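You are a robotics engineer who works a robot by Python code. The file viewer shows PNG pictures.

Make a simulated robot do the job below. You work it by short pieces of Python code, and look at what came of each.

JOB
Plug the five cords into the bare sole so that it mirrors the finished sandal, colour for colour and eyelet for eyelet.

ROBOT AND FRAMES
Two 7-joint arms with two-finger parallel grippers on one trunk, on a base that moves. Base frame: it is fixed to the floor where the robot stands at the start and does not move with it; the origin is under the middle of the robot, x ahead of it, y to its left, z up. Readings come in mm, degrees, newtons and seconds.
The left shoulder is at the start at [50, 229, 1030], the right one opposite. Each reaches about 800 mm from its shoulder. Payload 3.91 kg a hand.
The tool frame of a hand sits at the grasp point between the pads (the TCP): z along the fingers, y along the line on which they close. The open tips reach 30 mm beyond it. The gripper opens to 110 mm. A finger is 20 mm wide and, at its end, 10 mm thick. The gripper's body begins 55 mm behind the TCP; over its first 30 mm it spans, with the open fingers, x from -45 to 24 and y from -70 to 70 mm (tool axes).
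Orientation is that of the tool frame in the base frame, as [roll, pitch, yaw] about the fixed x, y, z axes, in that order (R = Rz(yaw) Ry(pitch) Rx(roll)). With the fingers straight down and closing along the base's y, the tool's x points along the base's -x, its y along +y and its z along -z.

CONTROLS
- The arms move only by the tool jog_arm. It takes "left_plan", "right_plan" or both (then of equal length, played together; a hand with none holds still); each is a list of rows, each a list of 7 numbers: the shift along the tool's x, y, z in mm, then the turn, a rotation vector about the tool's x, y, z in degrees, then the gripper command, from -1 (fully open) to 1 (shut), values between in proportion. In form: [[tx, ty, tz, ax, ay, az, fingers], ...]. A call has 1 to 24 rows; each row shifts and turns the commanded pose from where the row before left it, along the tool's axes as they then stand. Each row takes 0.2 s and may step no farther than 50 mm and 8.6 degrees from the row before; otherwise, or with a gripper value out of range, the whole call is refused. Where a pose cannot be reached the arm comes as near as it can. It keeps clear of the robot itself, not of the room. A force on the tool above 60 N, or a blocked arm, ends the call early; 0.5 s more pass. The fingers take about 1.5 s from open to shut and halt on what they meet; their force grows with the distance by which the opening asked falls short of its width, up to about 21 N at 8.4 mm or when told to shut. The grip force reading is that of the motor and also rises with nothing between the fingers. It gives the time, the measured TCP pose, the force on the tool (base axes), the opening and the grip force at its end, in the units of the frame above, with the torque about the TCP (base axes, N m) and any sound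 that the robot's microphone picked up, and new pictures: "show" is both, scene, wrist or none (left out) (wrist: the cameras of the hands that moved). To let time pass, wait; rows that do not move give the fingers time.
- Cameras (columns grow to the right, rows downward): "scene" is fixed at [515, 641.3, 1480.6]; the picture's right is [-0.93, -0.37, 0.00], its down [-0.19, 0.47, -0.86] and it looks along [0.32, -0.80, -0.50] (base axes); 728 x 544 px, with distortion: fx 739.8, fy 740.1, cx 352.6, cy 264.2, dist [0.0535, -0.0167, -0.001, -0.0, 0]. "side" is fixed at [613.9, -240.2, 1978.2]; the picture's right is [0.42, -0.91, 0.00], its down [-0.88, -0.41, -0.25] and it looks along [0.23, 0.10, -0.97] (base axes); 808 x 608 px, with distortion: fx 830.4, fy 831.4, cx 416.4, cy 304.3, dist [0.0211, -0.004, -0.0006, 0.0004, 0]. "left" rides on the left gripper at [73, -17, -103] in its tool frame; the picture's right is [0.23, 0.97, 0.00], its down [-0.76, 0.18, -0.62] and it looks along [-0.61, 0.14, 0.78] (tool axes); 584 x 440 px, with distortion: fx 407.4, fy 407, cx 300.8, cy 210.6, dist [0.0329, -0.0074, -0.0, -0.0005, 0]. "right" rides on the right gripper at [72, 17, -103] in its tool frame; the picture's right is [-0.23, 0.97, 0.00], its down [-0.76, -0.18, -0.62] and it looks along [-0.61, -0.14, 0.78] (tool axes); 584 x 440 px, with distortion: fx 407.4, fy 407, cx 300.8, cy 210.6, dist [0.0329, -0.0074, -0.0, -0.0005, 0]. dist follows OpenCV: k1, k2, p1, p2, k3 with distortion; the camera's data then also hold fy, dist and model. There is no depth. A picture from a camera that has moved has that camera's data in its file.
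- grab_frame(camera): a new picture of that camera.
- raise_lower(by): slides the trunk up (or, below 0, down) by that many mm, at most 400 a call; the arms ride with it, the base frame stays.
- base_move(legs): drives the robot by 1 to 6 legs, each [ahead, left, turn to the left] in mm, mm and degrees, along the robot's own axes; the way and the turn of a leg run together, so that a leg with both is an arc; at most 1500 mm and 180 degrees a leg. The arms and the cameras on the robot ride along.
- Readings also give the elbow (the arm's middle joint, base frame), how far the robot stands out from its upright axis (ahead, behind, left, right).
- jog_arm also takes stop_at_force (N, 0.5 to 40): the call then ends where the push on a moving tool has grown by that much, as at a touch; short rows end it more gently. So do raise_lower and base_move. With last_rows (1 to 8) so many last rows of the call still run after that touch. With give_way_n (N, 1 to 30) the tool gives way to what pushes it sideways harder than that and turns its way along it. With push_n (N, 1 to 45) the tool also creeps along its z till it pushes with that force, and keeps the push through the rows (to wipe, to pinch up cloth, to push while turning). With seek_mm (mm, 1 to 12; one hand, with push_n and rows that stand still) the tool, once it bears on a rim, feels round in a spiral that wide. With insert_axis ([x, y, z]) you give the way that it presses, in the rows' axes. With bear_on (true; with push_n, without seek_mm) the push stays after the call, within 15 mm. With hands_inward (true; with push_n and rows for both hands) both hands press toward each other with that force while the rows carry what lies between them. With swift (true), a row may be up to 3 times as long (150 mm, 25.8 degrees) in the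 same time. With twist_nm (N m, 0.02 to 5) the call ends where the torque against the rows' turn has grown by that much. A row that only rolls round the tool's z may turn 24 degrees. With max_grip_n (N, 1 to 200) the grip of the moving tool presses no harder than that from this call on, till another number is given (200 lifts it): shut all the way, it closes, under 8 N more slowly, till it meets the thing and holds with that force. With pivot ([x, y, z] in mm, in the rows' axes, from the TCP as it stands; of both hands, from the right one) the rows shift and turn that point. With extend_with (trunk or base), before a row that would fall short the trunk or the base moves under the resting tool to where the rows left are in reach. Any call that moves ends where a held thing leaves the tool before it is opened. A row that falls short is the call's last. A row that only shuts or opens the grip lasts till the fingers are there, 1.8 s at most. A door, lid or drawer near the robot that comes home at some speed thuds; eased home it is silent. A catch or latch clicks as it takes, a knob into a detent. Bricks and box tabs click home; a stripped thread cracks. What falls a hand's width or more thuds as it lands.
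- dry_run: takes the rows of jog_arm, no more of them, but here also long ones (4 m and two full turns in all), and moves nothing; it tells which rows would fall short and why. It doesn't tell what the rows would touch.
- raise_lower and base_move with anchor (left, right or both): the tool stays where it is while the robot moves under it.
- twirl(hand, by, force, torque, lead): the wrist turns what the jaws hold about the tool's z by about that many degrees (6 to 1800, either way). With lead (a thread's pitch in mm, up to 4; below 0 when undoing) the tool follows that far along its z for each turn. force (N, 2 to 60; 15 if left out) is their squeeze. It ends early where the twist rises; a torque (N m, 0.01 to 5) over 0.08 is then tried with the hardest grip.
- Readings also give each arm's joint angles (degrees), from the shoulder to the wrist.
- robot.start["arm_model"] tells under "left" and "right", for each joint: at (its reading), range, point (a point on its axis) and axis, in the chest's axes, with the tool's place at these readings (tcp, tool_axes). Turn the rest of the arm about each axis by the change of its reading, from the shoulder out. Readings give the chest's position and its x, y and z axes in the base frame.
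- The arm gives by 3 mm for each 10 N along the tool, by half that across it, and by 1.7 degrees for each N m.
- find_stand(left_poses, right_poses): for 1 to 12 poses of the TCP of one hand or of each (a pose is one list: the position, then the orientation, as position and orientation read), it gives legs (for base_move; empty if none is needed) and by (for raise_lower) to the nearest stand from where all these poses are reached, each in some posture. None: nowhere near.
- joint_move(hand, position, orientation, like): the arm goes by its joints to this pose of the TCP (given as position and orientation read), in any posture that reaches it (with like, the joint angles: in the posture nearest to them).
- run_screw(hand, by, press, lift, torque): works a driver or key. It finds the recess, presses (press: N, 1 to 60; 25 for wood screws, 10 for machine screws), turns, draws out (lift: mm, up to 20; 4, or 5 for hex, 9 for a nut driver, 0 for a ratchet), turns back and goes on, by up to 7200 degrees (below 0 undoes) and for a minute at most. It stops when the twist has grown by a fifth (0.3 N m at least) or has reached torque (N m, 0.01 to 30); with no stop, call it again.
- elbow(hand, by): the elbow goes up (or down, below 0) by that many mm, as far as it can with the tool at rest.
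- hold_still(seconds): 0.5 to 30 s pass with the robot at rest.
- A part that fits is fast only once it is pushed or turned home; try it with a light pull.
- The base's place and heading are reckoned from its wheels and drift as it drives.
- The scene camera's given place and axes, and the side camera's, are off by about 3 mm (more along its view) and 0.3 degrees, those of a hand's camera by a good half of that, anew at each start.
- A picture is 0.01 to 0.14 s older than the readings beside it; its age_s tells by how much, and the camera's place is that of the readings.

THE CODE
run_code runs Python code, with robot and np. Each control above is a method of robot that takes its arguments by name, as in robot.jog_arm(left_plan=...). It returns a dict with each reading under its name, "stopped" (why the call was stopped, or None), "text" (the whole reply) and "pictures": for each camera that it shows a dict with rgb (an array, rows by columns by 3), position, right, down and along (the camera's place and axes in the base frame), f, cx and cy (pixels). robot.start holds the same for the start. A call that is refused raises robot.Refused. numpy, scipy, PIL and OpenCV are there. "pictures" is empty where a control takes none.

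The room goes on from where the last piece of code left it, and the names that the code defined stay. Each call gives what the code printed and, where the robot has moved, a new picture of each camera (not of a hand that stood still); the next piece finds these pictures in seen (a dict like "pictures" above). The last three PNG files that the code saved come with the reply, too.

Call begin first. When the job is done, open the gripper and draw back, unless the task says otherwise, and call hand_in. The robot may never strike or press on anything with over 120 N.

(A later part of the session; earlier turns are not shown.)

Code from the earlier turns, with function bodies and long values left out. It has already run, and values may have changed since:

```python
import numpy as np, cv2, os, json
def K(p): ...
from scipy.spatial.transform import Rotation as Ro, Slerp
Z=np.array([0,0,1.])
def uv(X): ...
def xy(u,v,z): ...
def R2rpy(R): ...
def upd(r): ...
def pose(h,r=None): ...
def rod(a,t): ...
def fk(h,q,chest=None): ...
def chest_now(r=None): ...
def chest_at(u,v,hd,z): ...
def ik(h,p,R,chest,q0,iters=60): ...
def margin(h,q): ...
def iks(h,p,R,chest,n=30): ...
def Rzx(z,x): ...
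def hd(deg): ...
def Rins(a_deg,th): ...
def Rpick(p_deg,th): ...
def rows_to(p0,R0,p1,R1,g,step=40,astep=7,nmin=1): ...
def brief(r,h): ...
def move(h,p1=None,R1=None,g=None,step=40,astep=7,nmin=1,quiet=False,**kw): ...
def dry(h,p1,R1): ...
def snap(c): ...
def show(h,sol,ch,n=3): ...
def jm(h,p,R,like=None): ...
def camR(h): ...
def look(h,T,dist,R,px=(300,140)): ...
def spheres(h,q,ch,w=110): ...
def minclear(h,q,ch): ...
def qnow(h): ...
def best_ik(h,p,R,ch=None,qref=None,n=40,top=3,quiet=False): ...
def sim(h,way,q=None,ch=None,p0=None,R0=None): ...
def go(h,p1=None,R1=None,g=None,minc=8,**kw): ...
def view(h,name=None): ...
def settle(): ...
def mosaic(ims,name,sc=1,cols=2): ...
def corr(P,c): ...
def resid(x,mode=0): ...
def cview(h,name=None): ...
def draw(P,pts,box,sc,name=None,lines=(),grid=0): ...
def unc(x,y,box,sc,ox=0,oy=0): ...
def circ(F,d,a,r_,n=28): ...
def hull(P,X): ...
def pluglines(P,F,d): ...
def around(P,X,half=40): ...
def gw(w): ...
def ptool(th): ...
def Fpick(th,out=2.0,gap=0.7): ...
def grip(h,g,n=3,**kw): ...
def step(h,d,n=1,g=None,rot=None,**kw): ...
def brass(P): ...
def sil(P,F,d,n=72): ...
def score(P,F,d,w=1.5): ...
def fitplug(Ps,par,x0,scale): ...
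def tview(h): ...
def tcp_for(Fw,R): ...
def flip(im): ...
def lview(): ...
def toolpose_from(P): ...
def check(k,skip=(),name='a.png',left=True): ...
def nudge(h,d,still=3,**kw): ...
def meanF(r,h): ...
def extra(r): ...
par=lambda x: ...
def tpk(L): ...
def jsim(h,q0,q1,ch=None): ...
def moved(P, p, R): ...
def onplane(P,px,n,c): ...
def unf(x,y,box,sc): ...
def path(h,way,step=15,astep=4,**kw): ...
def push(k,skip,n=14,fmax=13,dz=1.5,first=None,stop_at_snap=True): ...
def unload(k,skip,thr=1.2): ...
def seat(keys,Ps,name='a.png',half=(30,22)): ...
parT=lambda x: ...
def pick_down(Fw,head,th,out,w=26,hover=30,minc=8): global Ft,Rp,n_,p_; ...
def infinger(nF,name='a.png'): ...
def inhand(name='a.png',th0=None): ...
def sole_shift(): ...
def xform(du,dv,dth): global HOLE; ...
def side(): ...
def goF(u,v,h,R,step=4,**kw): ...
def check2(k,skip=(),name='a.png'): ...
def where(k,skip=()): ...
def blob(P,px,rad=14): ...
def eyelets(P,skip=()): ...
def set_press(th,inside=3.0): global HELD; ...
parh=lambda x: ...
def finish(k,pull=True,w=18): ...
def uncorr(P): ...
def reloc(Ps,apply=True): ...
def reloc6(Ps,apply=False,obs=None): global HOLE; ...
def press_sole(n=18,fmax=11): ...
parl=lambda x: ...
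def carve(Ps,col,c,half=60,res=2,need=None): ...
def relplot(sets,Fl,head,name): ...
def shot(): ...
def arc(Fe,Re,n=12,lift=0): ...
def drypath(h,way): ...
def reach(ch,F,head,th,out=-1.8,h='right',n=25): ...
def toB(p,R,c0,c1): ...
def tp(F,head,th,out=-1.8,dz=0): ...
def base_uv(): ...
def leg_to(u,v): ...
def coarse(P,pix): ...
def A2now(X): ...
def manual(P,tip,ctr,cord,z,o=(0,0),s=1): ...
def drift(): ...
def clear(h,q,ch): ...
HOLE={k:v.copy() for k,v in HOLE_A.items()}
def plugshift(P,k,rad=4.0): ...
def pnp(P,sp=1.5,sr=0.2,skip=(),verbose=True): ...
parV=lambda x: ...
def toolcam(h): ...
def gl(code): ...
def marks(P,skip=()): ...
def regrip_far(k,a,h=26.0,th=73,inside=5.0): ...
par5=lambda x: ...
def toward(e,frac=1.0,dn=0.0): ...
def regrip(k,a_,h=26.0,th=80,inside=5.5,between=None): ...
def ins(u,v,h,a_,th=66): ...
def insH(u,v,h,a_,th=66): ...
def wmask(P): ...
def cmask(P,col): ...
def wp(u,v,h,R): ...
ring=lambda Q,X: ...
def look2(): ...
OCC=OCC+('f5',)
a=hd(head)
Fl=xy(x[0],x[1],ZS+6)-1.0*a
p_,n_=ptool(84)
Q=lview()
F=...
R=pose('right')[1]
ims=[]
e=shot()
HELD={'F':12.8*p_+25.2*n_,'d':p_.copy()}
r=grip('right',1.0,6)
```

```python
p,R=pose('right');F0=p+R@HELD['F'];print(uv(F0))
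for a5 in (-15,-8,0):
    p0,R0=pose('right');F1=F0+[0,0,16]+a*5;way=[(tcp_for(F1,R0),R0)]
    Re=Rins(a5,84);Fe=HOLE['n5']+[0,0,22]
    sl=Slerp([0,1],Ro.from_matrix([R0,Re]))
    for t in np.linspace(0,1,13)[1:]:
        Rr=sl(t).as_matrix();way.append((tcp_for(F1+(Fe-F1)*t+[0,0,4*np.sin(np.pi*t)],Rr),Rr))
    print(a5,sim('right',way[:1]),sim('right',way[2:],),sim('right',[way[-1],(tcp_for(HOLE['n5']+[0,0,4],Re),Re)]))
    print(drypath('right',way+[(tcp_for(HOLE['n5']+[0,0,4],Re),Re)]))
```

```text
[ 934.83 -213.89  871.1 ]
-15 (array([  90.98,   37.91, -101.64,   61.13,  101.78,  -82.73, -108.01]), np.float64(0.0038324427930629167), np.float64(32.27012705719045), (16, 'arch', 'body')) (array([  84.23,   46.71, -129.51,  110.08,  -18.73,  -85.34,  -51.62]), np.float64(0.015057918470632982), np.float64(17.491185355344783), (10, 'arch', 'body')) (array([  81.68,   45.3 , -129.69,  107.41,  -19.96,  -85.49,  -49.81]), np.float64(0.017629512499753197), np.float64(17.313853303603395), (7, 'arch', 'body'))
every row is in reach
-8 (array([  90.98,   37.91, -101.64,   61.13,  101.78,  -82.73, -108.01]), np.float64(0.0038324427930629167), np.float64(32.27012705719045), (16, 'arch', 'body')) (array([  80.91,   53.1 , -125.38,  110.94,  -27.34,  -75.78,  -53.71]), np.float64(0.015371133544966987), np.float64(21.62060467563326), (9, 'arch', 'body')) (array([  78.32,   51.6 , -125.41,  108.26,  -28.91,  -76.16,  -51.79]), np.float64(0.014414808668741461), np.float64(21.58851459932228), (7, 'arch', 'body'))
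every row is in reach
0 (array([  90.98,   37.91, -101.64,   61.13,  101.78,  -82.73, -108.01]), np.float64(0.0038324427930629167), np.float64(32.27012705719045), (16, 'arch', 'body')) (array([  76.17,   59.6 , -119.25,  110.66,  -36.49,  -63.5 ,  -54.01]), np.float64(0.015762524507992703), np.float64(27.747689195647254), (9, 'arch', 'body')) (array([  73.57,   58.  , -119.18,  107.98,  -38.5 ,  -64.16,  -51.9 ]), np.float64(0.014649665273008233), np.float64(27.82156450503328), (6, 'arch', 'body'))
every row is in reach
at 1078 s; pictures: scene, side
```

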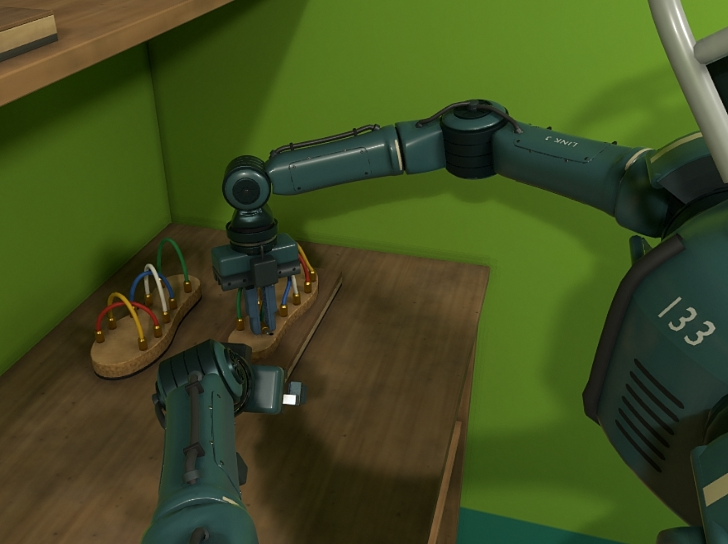

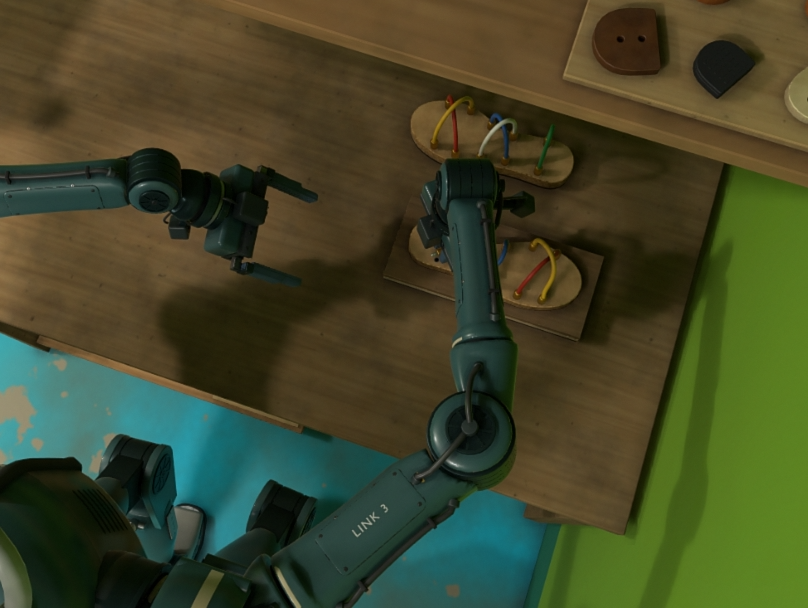

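```python
a5=-8
p0,R0=pose('right');F1=F0+[0,0,16]+a*5
r=path('right',[(tcp_for(F1,R0),R0)],step=3)
print(r['right_width'])
Re=Rins(a5,84)
way=arc(HOLE['n5']+[0,0,24],Re,n=12,lift=4)
r=path('right',way[:6],step=10,astep=3)
Q=lview();im1=flip(draw(Q,[],around(Q,HOLE['n5']+[0,0,40],90),3.5))
r=path('right',way[6:],step=10,astep=3)
Q=lview();im2=flip(draw(Q,[],around(Q,HOLE['n5']+[0,0,40],90),3.5))
mosaic([im1,im2],'b.png')
PLft=pnp(cview('left'),sp=0.8,sr=0.15,skip=OCC+('n5',))
e=check('n5',OCC)
```

```text
right uvz [ 940.35 -219.06  911.5 ] rpy [179.8, 6.0, -42.7] F [-0.2, -0.9, -0.7] w 10.8 gf 20.6 q [90.7, 38.0, -101.2, 61.3, 101.4, -82.8, -107.8] elb [ 676.94 -335.79 1146.5 ] stop None
10.8
right uvz [ 920.87 -211.61  918.2 ] rpy [-168.9, -38.1, -29.3] F [0.5, 0.5, 0.1] w 10.8 gf 20.5 q [96.9, 51.9, -113.9, 106.0, 46.8, -64.4, -77.0] elb [ 623.58 -393.32 1162.5 ] stop None
right uvz [ 900.77 -213.04  900.9 ] rpy [178.0, -84.2, 0.7] F [1.2, 0.6, 0.0] w 10.8 gf 20.6 q [80.2, 54.2, -124.1, 111.7, -28.1, -75.2, -54.8] elb [ 608.22 -401.84 1099.2 ] stop None
pnp ['F5'] corr [-0.03 -0.2  -0.02  0.04 -0.01 -0.01] res [0.1]
pnp ['F4', 'N3'] corr [-0.14  0.11 -0.04 -0.04 -0.02 -0.03] res [0.55 0.33]
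tip-hole uvz: by camera [-1.59 -0.75 14.06] by reading [-2.11 -0.82 14.57] axis [-0. -0. -1.]
at 1088 s; pictures: scene, right, side, b.png, a.png
```

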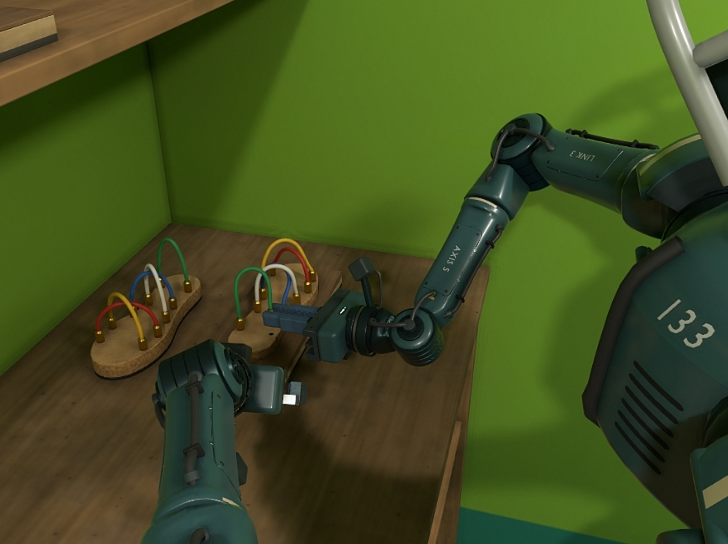

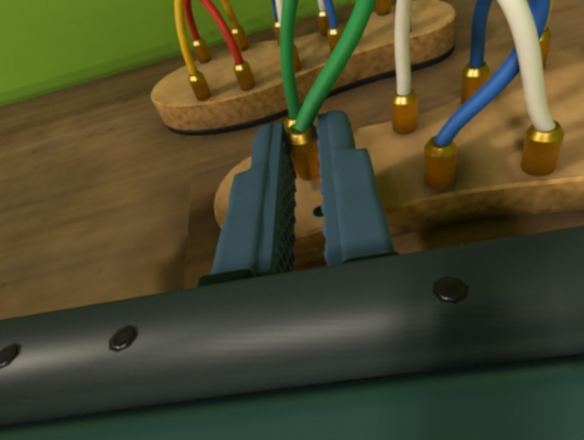

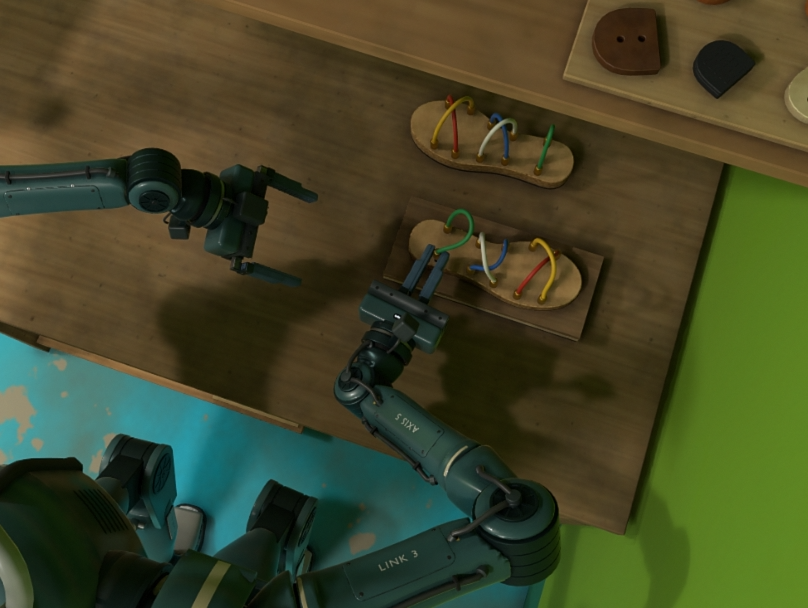

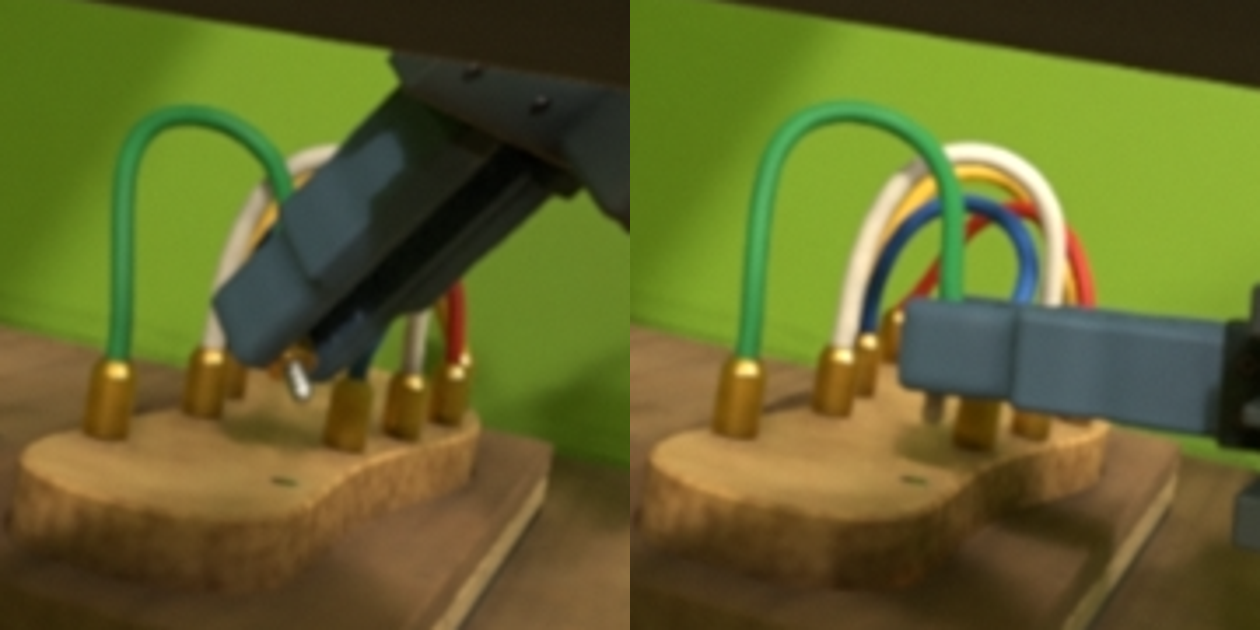

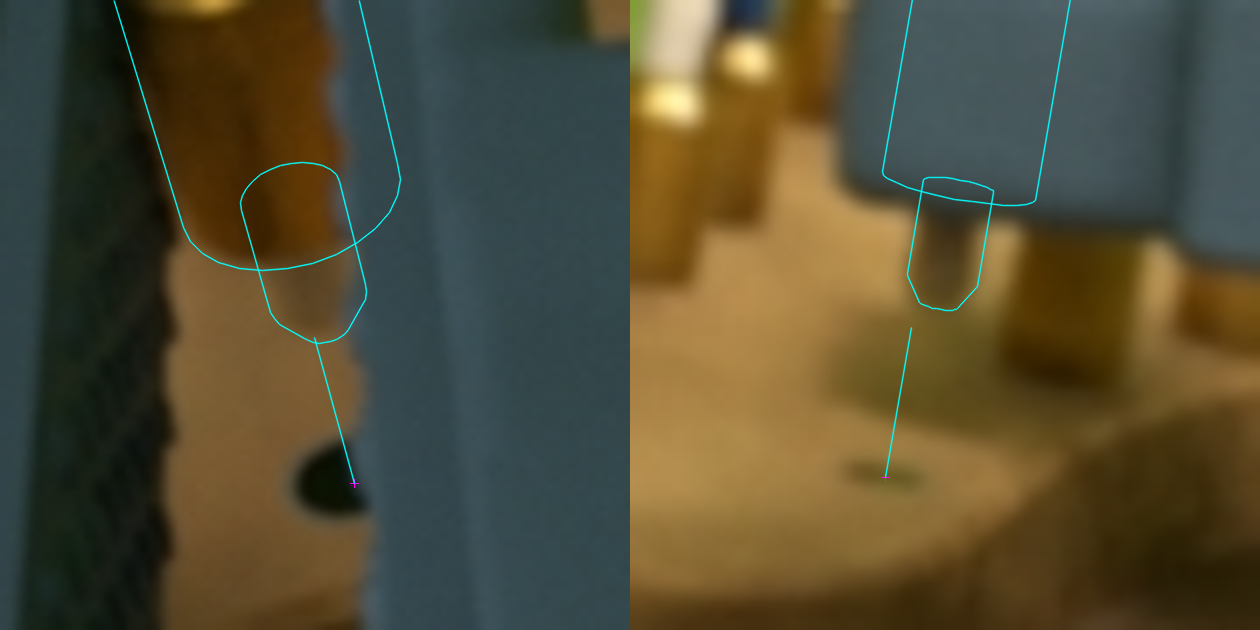

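```python
r=nudge('right',-e+xy(0,0.4,6.5));print(uv(meanF(r,'right')))
PLft=pnp(cview('left'),sp=0.8,sr=0.15,skip=OCC+('n5',))
e=check('n5',OCC)
```

```text
[-0.38 -0.21 -0.08]
pnp ['F5'] corr [-0.03 -0.28 -0.03  0.06 -0.01 -0.01] res [0.13]
pnp ['N4', 'F4', 'N3'] corr [ 0.12 -0.37 -0.17  0.02  0.04 -0.05] res [0.32 0.35 1.1 ]
tip-hole uvz: by camera [0.35 0.4  5.84] by reading [ 0.28 -0.22  4.97] axis [ 0. -0. -1.]
at 1089 s; pictures: scene, right, side, a.png
```

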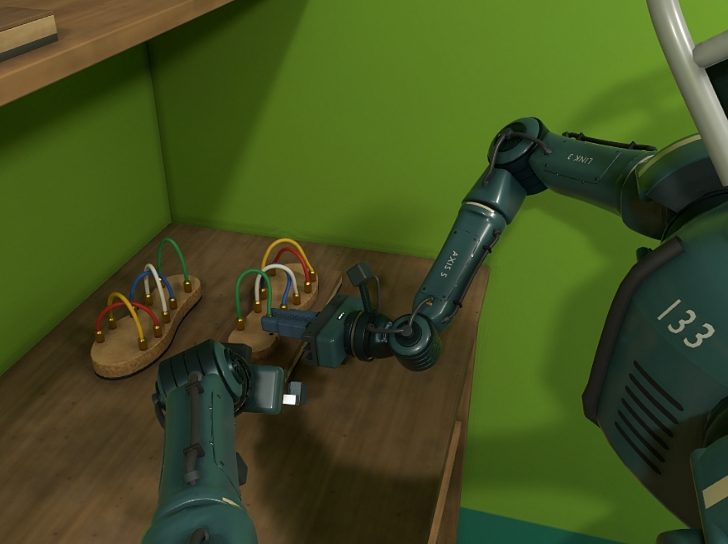

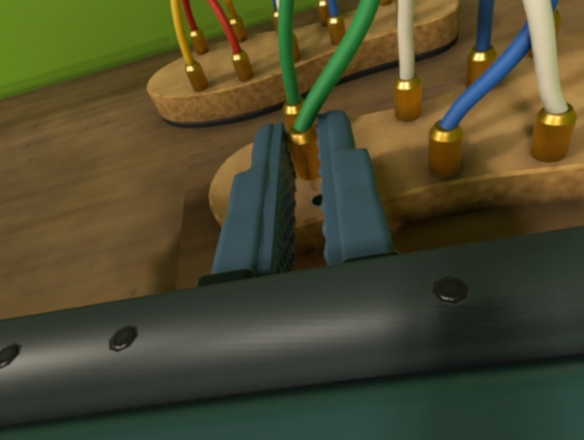

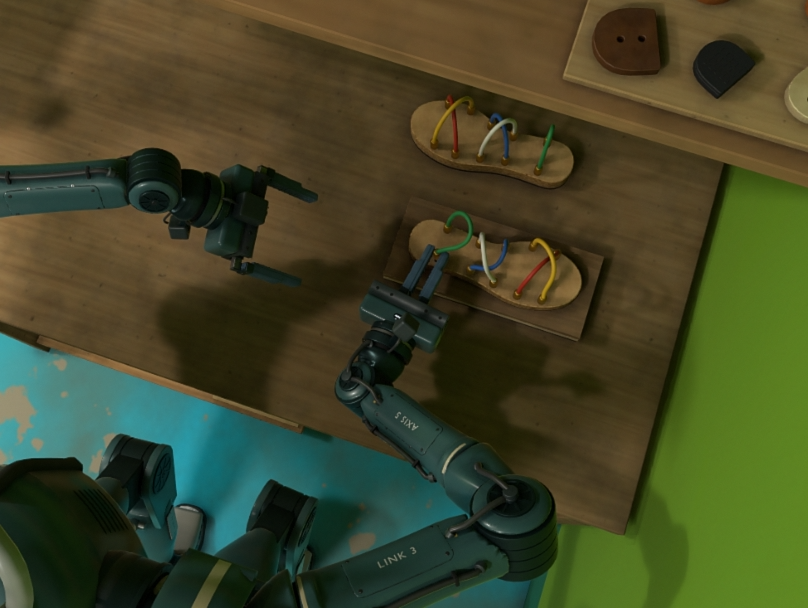

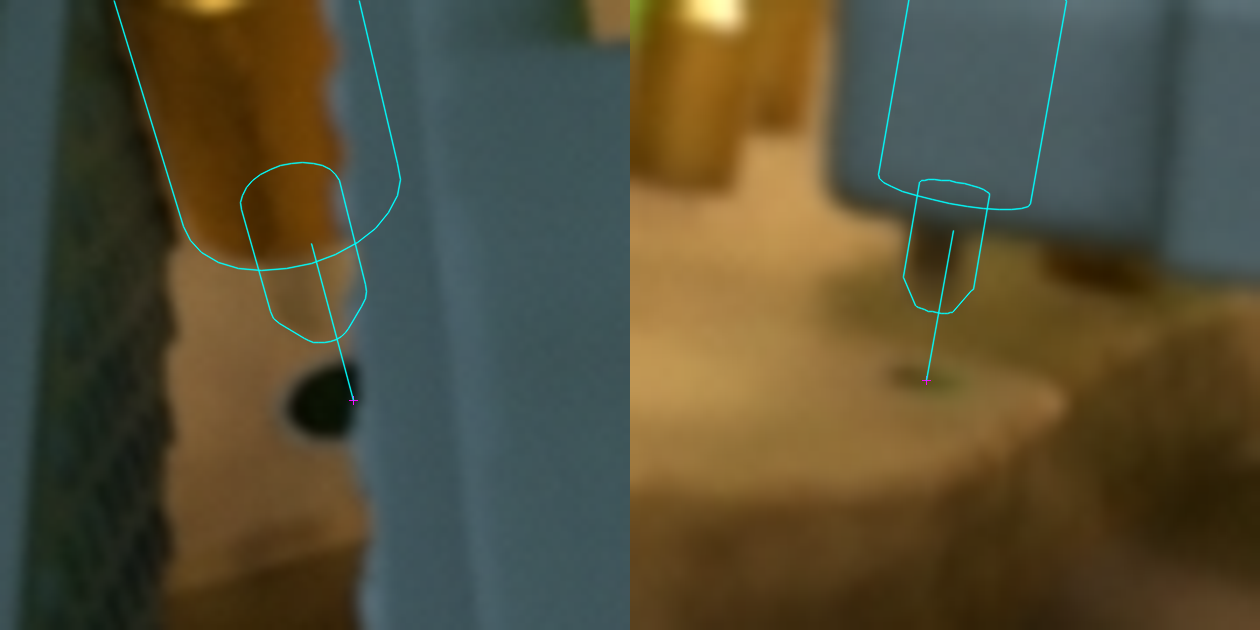

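```python
push('n5',OCC,n=14,fmax=8.5,first=xy(-0.3,0,-4))
PLft=pnp(cview('left'),sp=0.8,sr=0.15,skip=OCC+('n5',))
e=check('n5',OCC)
```

```text
0 F-hole [ 1.16 -0.03 11.42] force [ 0.09 -0.17 -0.07] 10.8 21.2 [] 
1 F-hole [0.85 0.18 9.78] force [-0.15  0.07 -0.27] 10.8 21.0 [] 
2 F-hole [0.5  0.22 9.  ] force [-0.3  -0.02  0.46] 10.8 21.2 [] 
3 F-hole [ 0.89 -0.01  7.56] force [-0.46 -0.24  2.35] 10.8 20.9 [] 
4 F-hole [0.86 0.26 6.73] force [-0.64  0.    3.39] 10.8 21.0 [] 
5 F-hole [0.34 0.38 6.58] force [-0.71  0.57  5.37] 10.8 21.1 [] 
6 F-hole [0.36 0.34 6.41] force [-0.86 -0.23  5.75] 10.8 21.4 [] 
7 F-hole [0.23 0.35 5.72] force [-0.83  0.03  6.51] 10.8 21.2 [] 
8 F-hole [0.82 0.23 4.67] force [-0.91 -1.07  8.75] 10.8 21.0 [] 
pnp ['F1', 'F5'] corr [-0.39 -0.38  0.05  0.05 -0.02 -0.03] res [0.65 0.82]
pnp ['N4', 'F4'] corr [ 0.15  0.43 -0.05 -0.03  0.01  0.01] res [0.32 0.23]
tip-hole uvz: by camera [ 0.92  0.2  -4.85] by reading [ 0.72  0.11 -4.47] axis [ 0.02 -0.01 -1.  ]
at 1097 s; pictures: scene, right, side, a.png
```

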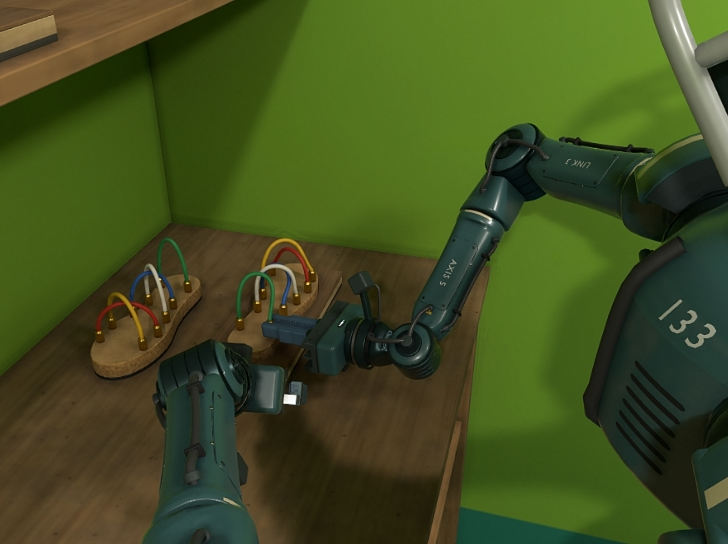

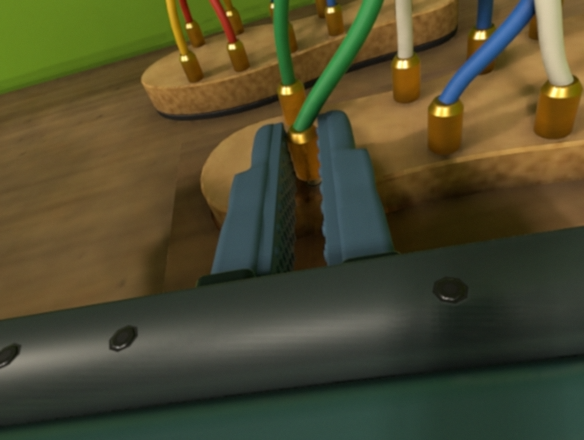

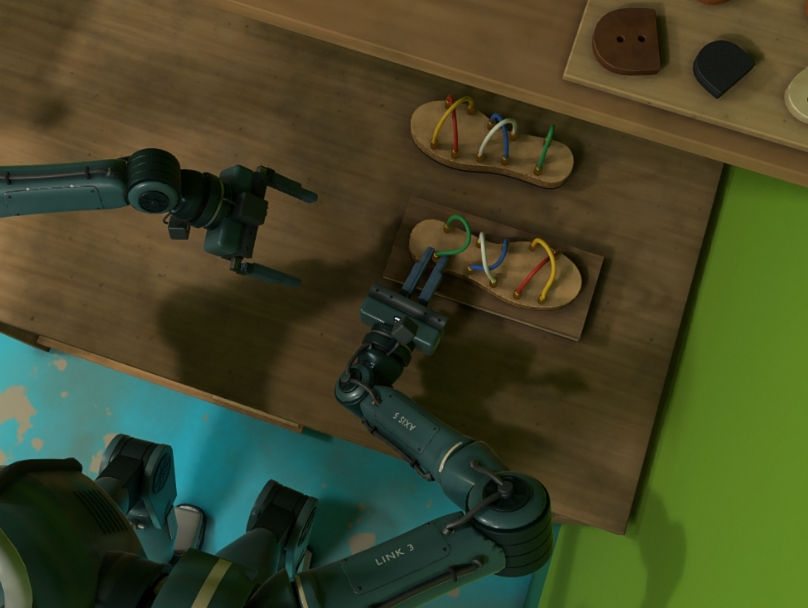

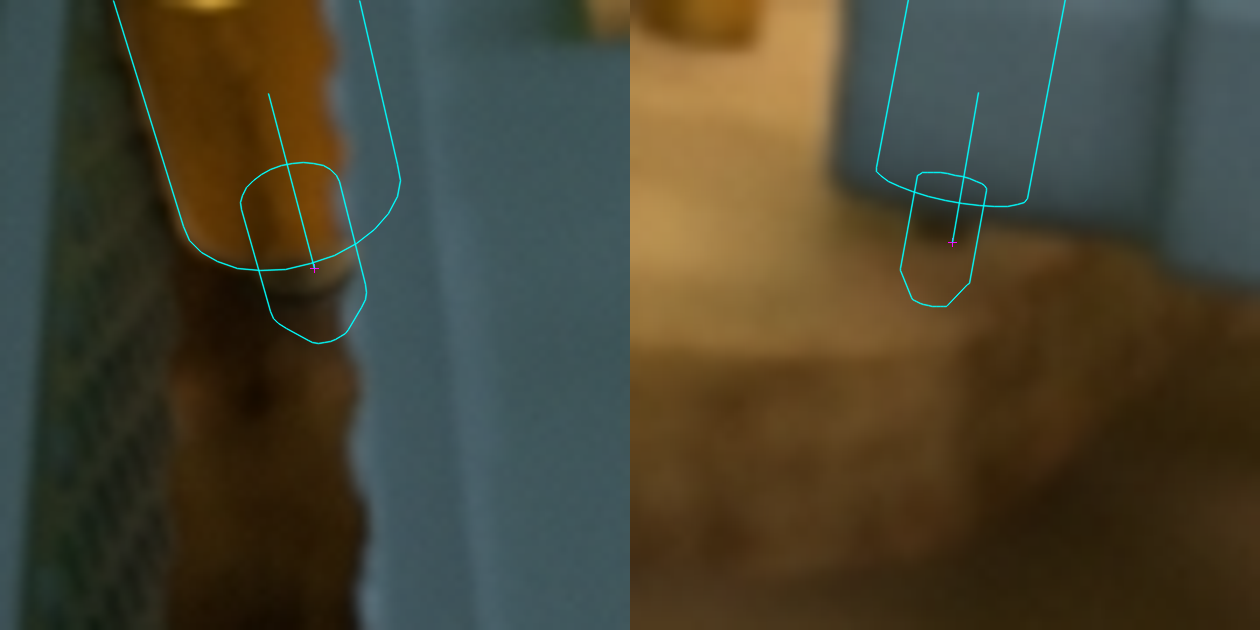

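```python
regrip('n5',a5,h=26.5,th=80,inside=5)
```

```text
up [0.4  0.41 4.84] [-0.81 -0.5   7.62] []
up [0.42 0.25 4.88] [-0.07  0.34  4.43] []
up [0.78 0.21 4.65] [0.66 0.34 0.92] []
right uvz [ 903.59 -212.15  881.9 ] rpy [178.3, -84.2, 0.6] F [-0.2, 0.2, -0.9] w 17.7 gf 0.0 q [77.4, 52.4, -123.8, 108.5, -29.6, -75.3, -52.9] elb [ 612.17 -398.06 1091.  ] stop None
right uvz [ 905.06 -212.52  904.8 ] rpy [-179.8, -80.1, -1.8] F [-0.1, 0.6, -0.3] w 17.7 gf 0.0 q [81.7, 55.3, -122.2, 112.9, -22.3, -71.9, -58.2] elb [ 606.36 -404.94 1108.3 ] stop None
[-0.1  -0.26 26.53] ['N4', 'F4']
[-0.11 -0.32 26.7 ] ['N4', 'F4', 'N3'] [-0.03  0.61 -0.3 ]
at 1103 s; pictures: scene, right, side, a.png
```

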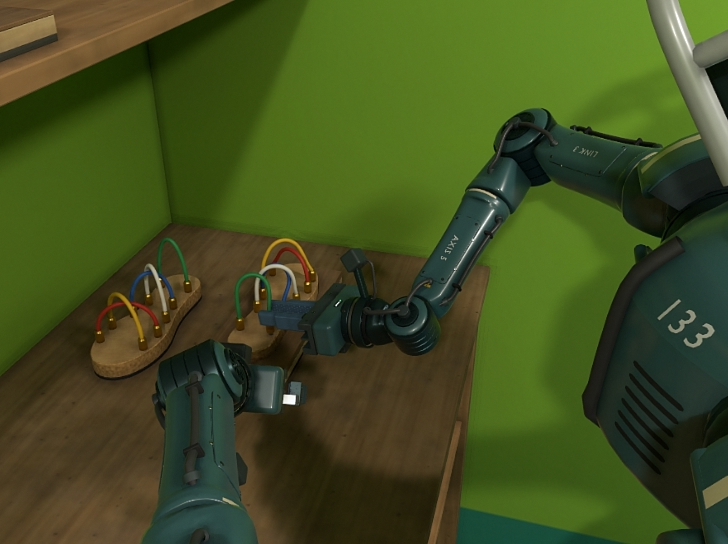

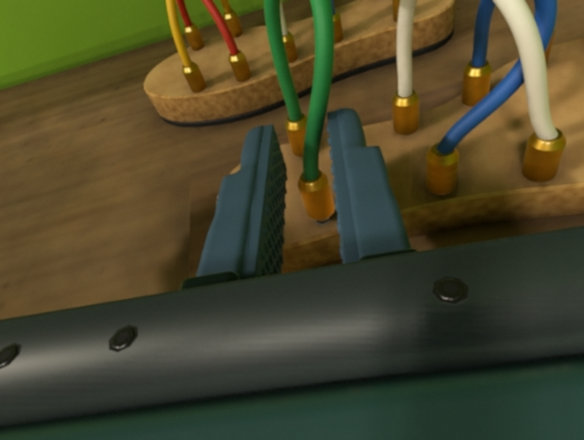

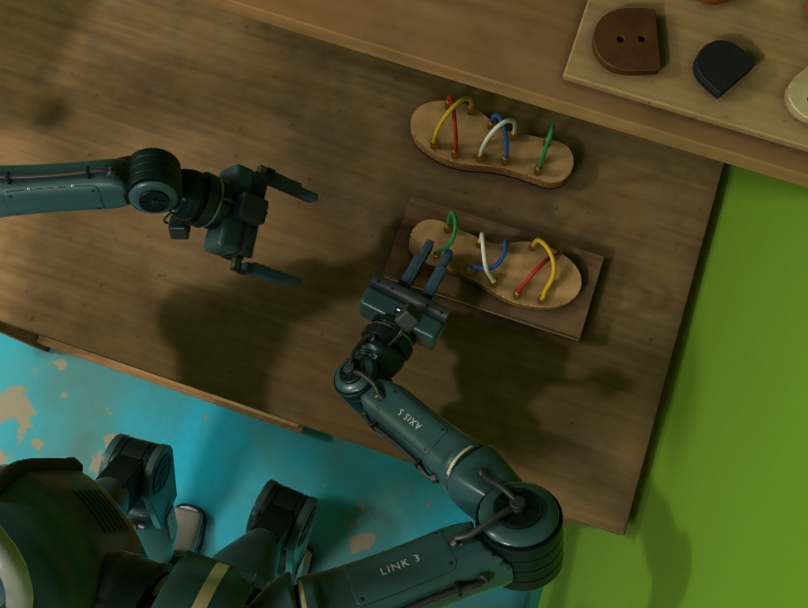

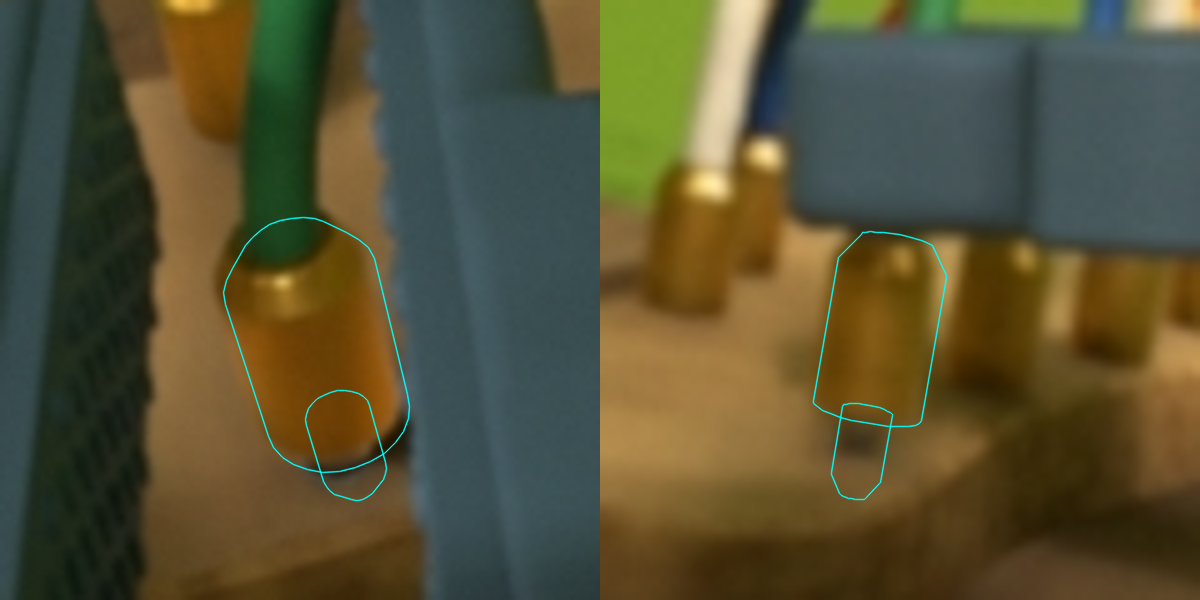

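```python
grip('right',gw(2.5),4)
got=push('n5',OCC,n=16,fmax=18)
print(got)
P=pnp(cview('right'),sp=0.6,sr=0.1,skip=OCC+('n5',),verbose=False)
Q=pnp(cview('left'),sp=0.8,sr=0.15,skip=OCC+('n5',),verbose=False)
mosaic([draw(P,[],around(P,HOLE['n5']+[0,0,12],60),5,lines=pluglines(P,HOLE['n5'],-Z)),flip(draw(Q,[],around(Q,HOLE['n5']+[0,0,12],40),7.5,lines=pluglines(Q,HOLE['n5'],-Z)))],'a.png',cols=2)
```

```text
right uvz [ 905.08 -212.32  904.9 ] rpy [-179.7, -80.2, -1.9] F [-0.6, 1.0, -0.2] w 5.3 gf 7.3 q [81.7, 55.3, -122.2, 112.9, -22.3, -71.9, -58.2] elb [ 606.36 -404.94 1108.3 ] stop None
0 F-hole [ 1.06  0.04 25.  ] force [-0.04 -0.11  2.19] 5.3 7.1 [] 
1 F-hole [ 0.67 -0.24 24.16] force [0.58 0.09 3.43] 5.3 7.5 [] 
2 F-hole [ 0.75 -0.09 24.37] force [ 0.06 -0.15  5.23] 5.3 7.3 [] 
3 F-hole [ 1.27 -0.79 23.8 ] force [ 0.63 -0.03  6.58] 5.3 6.6 [] 
4 F-hole [ 1.27 -0.85 23.63] force [ 0.48 -0.36  8.54] 5.3 7.3 [] 
5 F-hole [ 1.47 -0.77 23.74] force [ 1.37  0.31 11.45] 5.3 7.2 [] 
6 F-hole [ 1.07 -0.82 23.28] force [ 1.05  0.48 12.64] 5.3 7.8 [] 
7 F-hole [ 1.77 -0.61 22.83] force [ 1.19  0.03 13.91] 5.3 7.2 [] 
8 F-hole [ 1.28 -0.54 19.16] force [ 0.55  0.23 11.5 ] 5.3 7.3 ['heard: snap'] 
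True
at 1112 s; pictures: scene, right, side, a.png
```

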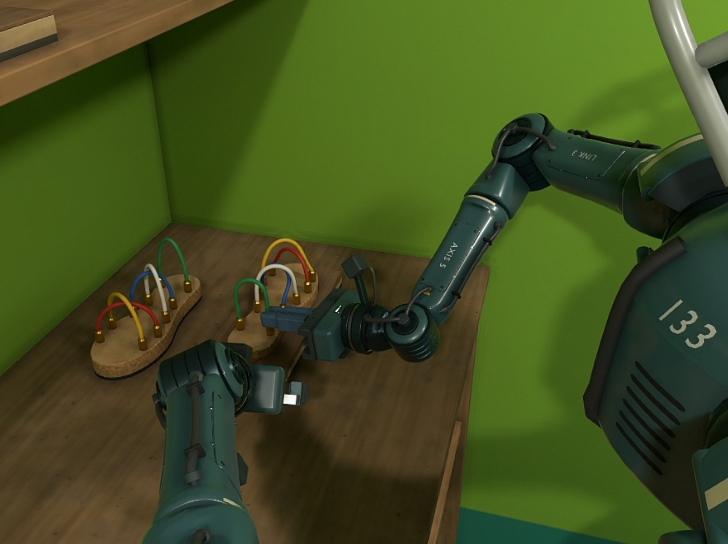

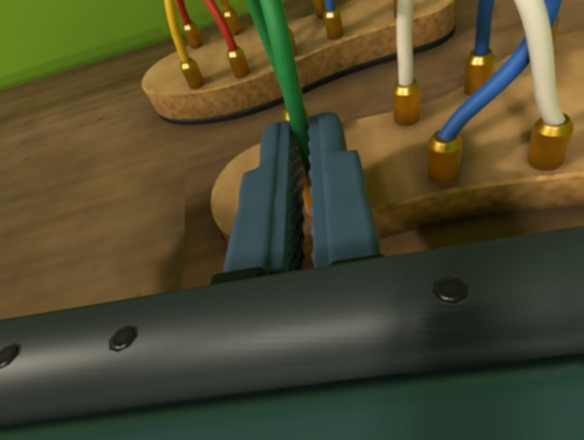

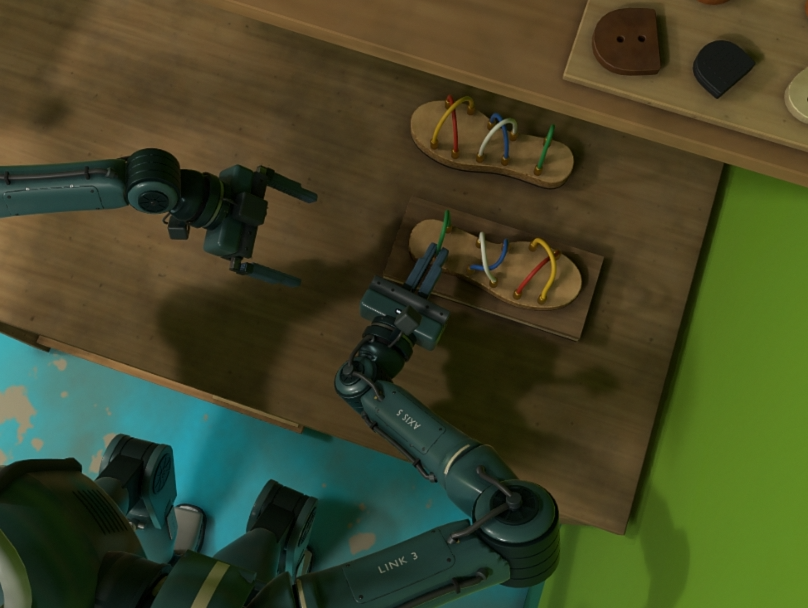

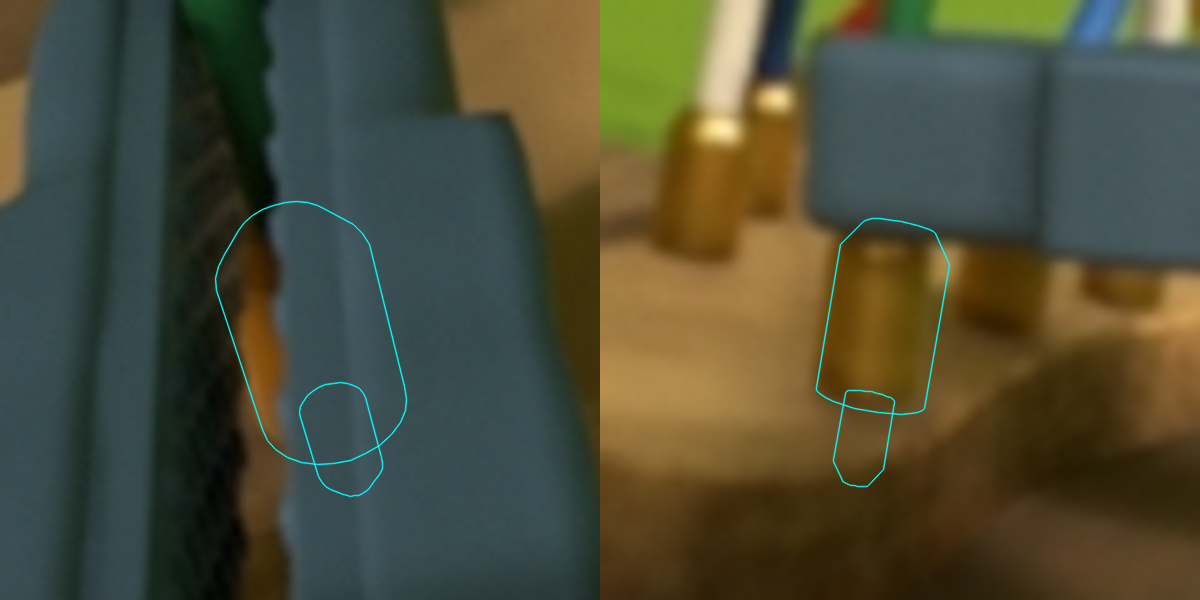

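```python
finish('n5',pull=False)
OCC=OCC+('n5',)
p,R=pose('right')
go('right',p-hd(a5)*35+[0,0,8],R,step=5,quiet=True)
grip('right',gw(70),5)
Pa=pnp(cview('right'),sp=0.6,sr=0.12,skip=OCC)
Q=pnp(cview('left'),sp=0.8,sr=0.15,skip=OCC)
seat(['f5','n5'],[Pa,Q])
```

```text
0 F-hole [ 0.82 -0.05 19.53] force [ 0.14  0.63 13.15] 5.3 7.5 [] 
12.1  8.9  5.9  3.6  2.2  0.4  
right uvz [ 905.12 -213.74  900.4 ] rpy [-179.7, -80.0, -1.8] F [0.1, 0.4, 0.5] w 18.2 gf 0.1 q [80.8, 55.2, -121.7, 112.4, -22.8, -71.8, -58.1] elb [ 607.57 -403.98 1107.4 ] stop None
right uvz [ 869.2  -209.24  908.1 ] rpy [-179.9, -80.0, -1.7] F [-0.7, -0.6, 0.5] w 70.2 gf 0.0 q [80.6, 58.1, -123.2, 119.9, -24.5, -76.7, -59.5] elb [ 594.33 -412.43 1109.1 ] stop None
pnp ['F4', 'N3', 'N5'] corr [ 0.05 -0.03 -0.76  0.01  0.03 -0.07] res [0.32 1.02 0.58]
pnp ['F1', 'F5', 'N5'] corr [-0.91  0.17  0.04 -0.03 -0.05 -0.03] res [1.25 0.17 0.88]
f5 offset [ 0.31 -0.15  0.09] tilt [-0.26  1.83] score 55
n5 offset [ 0.61  0.2  -0.2 ] tilt [-0.43  2.28] score 62
at 1124 s; pictures: scene, right, side, a.png
```

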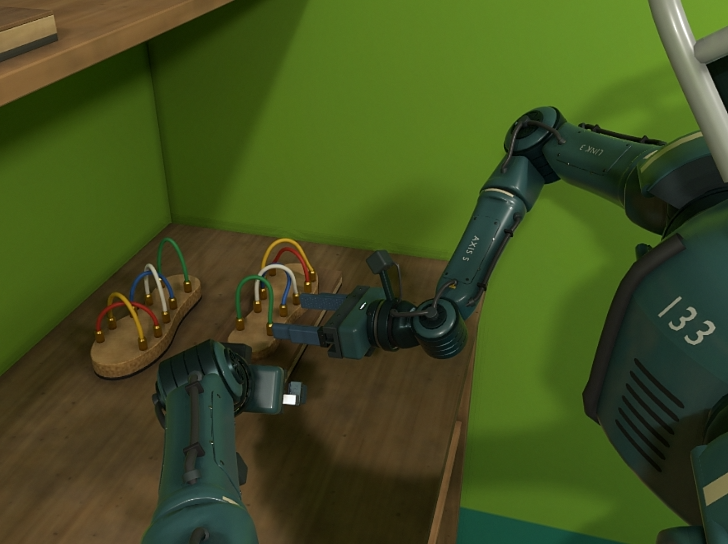

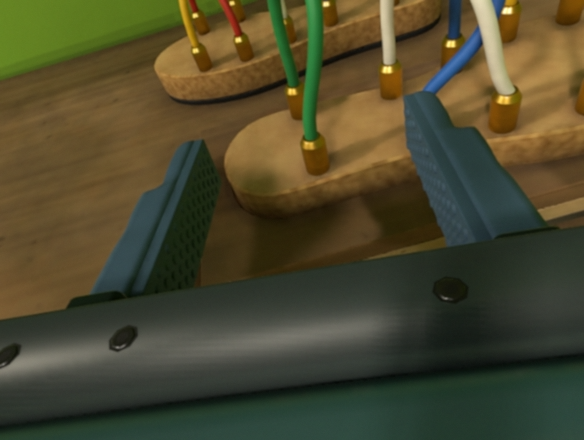

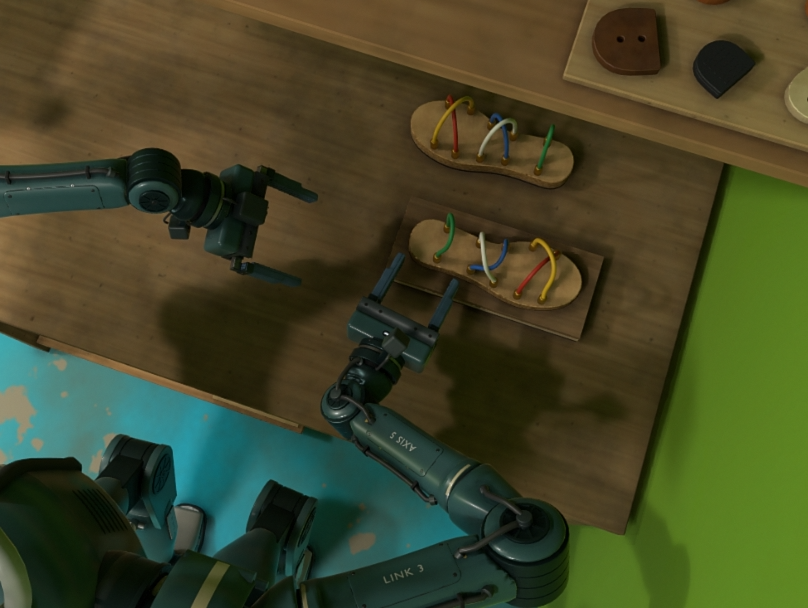

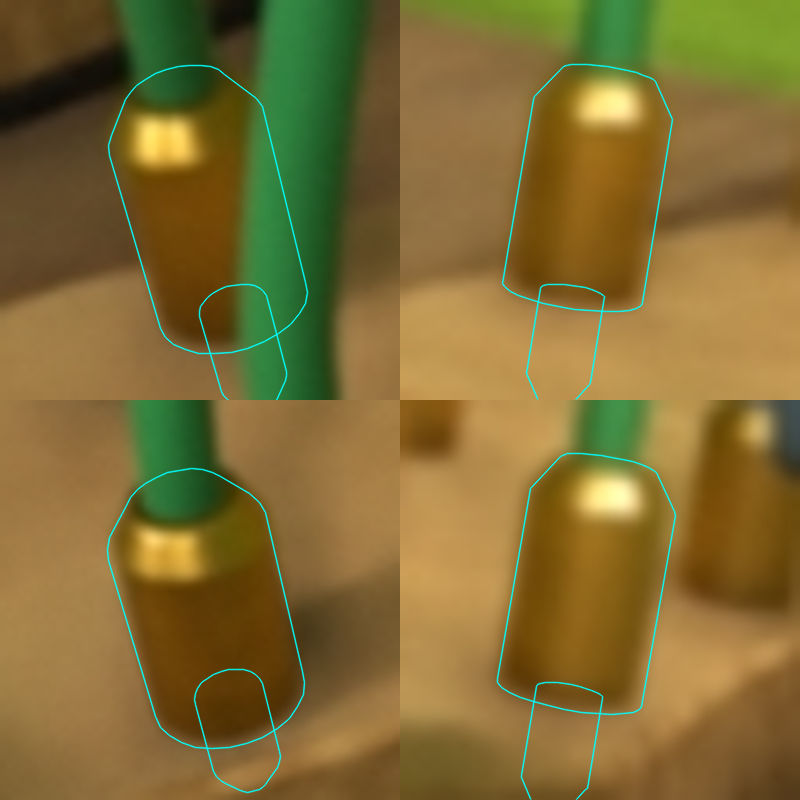

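```python
wayL=[(xy(800,140,1090),Rpick(-65,55)),(xy(730,240,1120),Rpick(-60,70))]
print(sim('left',wayL),drypath('left',wayL))
path('left',wayL,step=25,astep=5)
way=[(xy(845,-225,935),Rins(-5,75)),(xy(850,-295,935),Rins(0,72))]
print(sim('right',way),drypath('right',way))
path('right',way[:1],step=10,astep=3)
grip('right',-1.0,5)
path('right',way[1:],step=10,astep=3)
Pa=pnp(cview('right'),sp=0.6,sr=0.12,skip=OCC)
L=[]
for k in OCC: L+=pluglines(Pa,HOLE[k],-Z)
mosaic([draw(Pa,[],(60,0,584,260),3.2),draw(Pa,[],(60,0,584,260),3.2,lines=L)],'a.png',cols=1)
```

```text
(array([122.2 ,  59.25, -95.64, 122.74, 114.54, -79.6 ,   3.91]), np.float64(0.014721355402936316), np.float64(21.261846373244396), (119, 'table', 'cam')) every row is in reach
left uvz [ 730.7   240.33 1124.3 ] rpy [179.9, 20.1, 126.5] F [0.0, -0.2, -0.4] w 110.2 gf 0.1 q [122.9, 58.9, -94.2, 121.5, 115.8, -81.3, 3.7] elb [ 550.79  550.79 1233.6 ] stop None
(array([  94.1 ,   84.29, -125.7 ,  124.11,  -20.13,  -42.29,  -70.89]), np.float64(0.02091128925045775), np.float64(14.326680103679593), (30, 'wall', 'elbow')) every row is in reach
right uvz [ 846.83 -222.7   936.3 ] rpy [-180.0, -74.9, 1.4] F [-0.3, -0.6, -0.5] w 70.2 gf 0.1 q [88.1, 69.1, -123.6, 129.6, -18.2, -68.1, -67.6] elb [ 544.42 -443.28 1123.9 ] stop None
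right uvz [ 846.93 -222.71  935.8 ] rpy [-179.9, -75.0, 1.3] F [1.8, 0.0, 0.3] w 110.0 gf 0.1 q [88.0, 69.1, -123.5, 129.6, -18.3, -68.1, -67.5] elb [ 544.42 -443.28 1123.9 ] stop None
right uvz [ 849.51 -296.37  936.4 ] rpy [179.3, -71.8, 7.0] F [0.8, -0.2, -0.1] w 110.0 gf 0.0 q [91.5, 84.8, -122.7, 124.3, -19.5, -42.1, -72.0] elb [ 462.69 -469.8  1128.7 ] stop None
pnp ['F1', 'N2', 'F2', 'F3', 'N3', 'F5', 'N5'] corr [ 0.41  0.42 -0.57 -0.05  0.03 -0.14] res [0.45 0.38 0.45 0.56 0.95 0.47 0.54]
at 1133 s; pictures: scene, right, left, side, a.png
```

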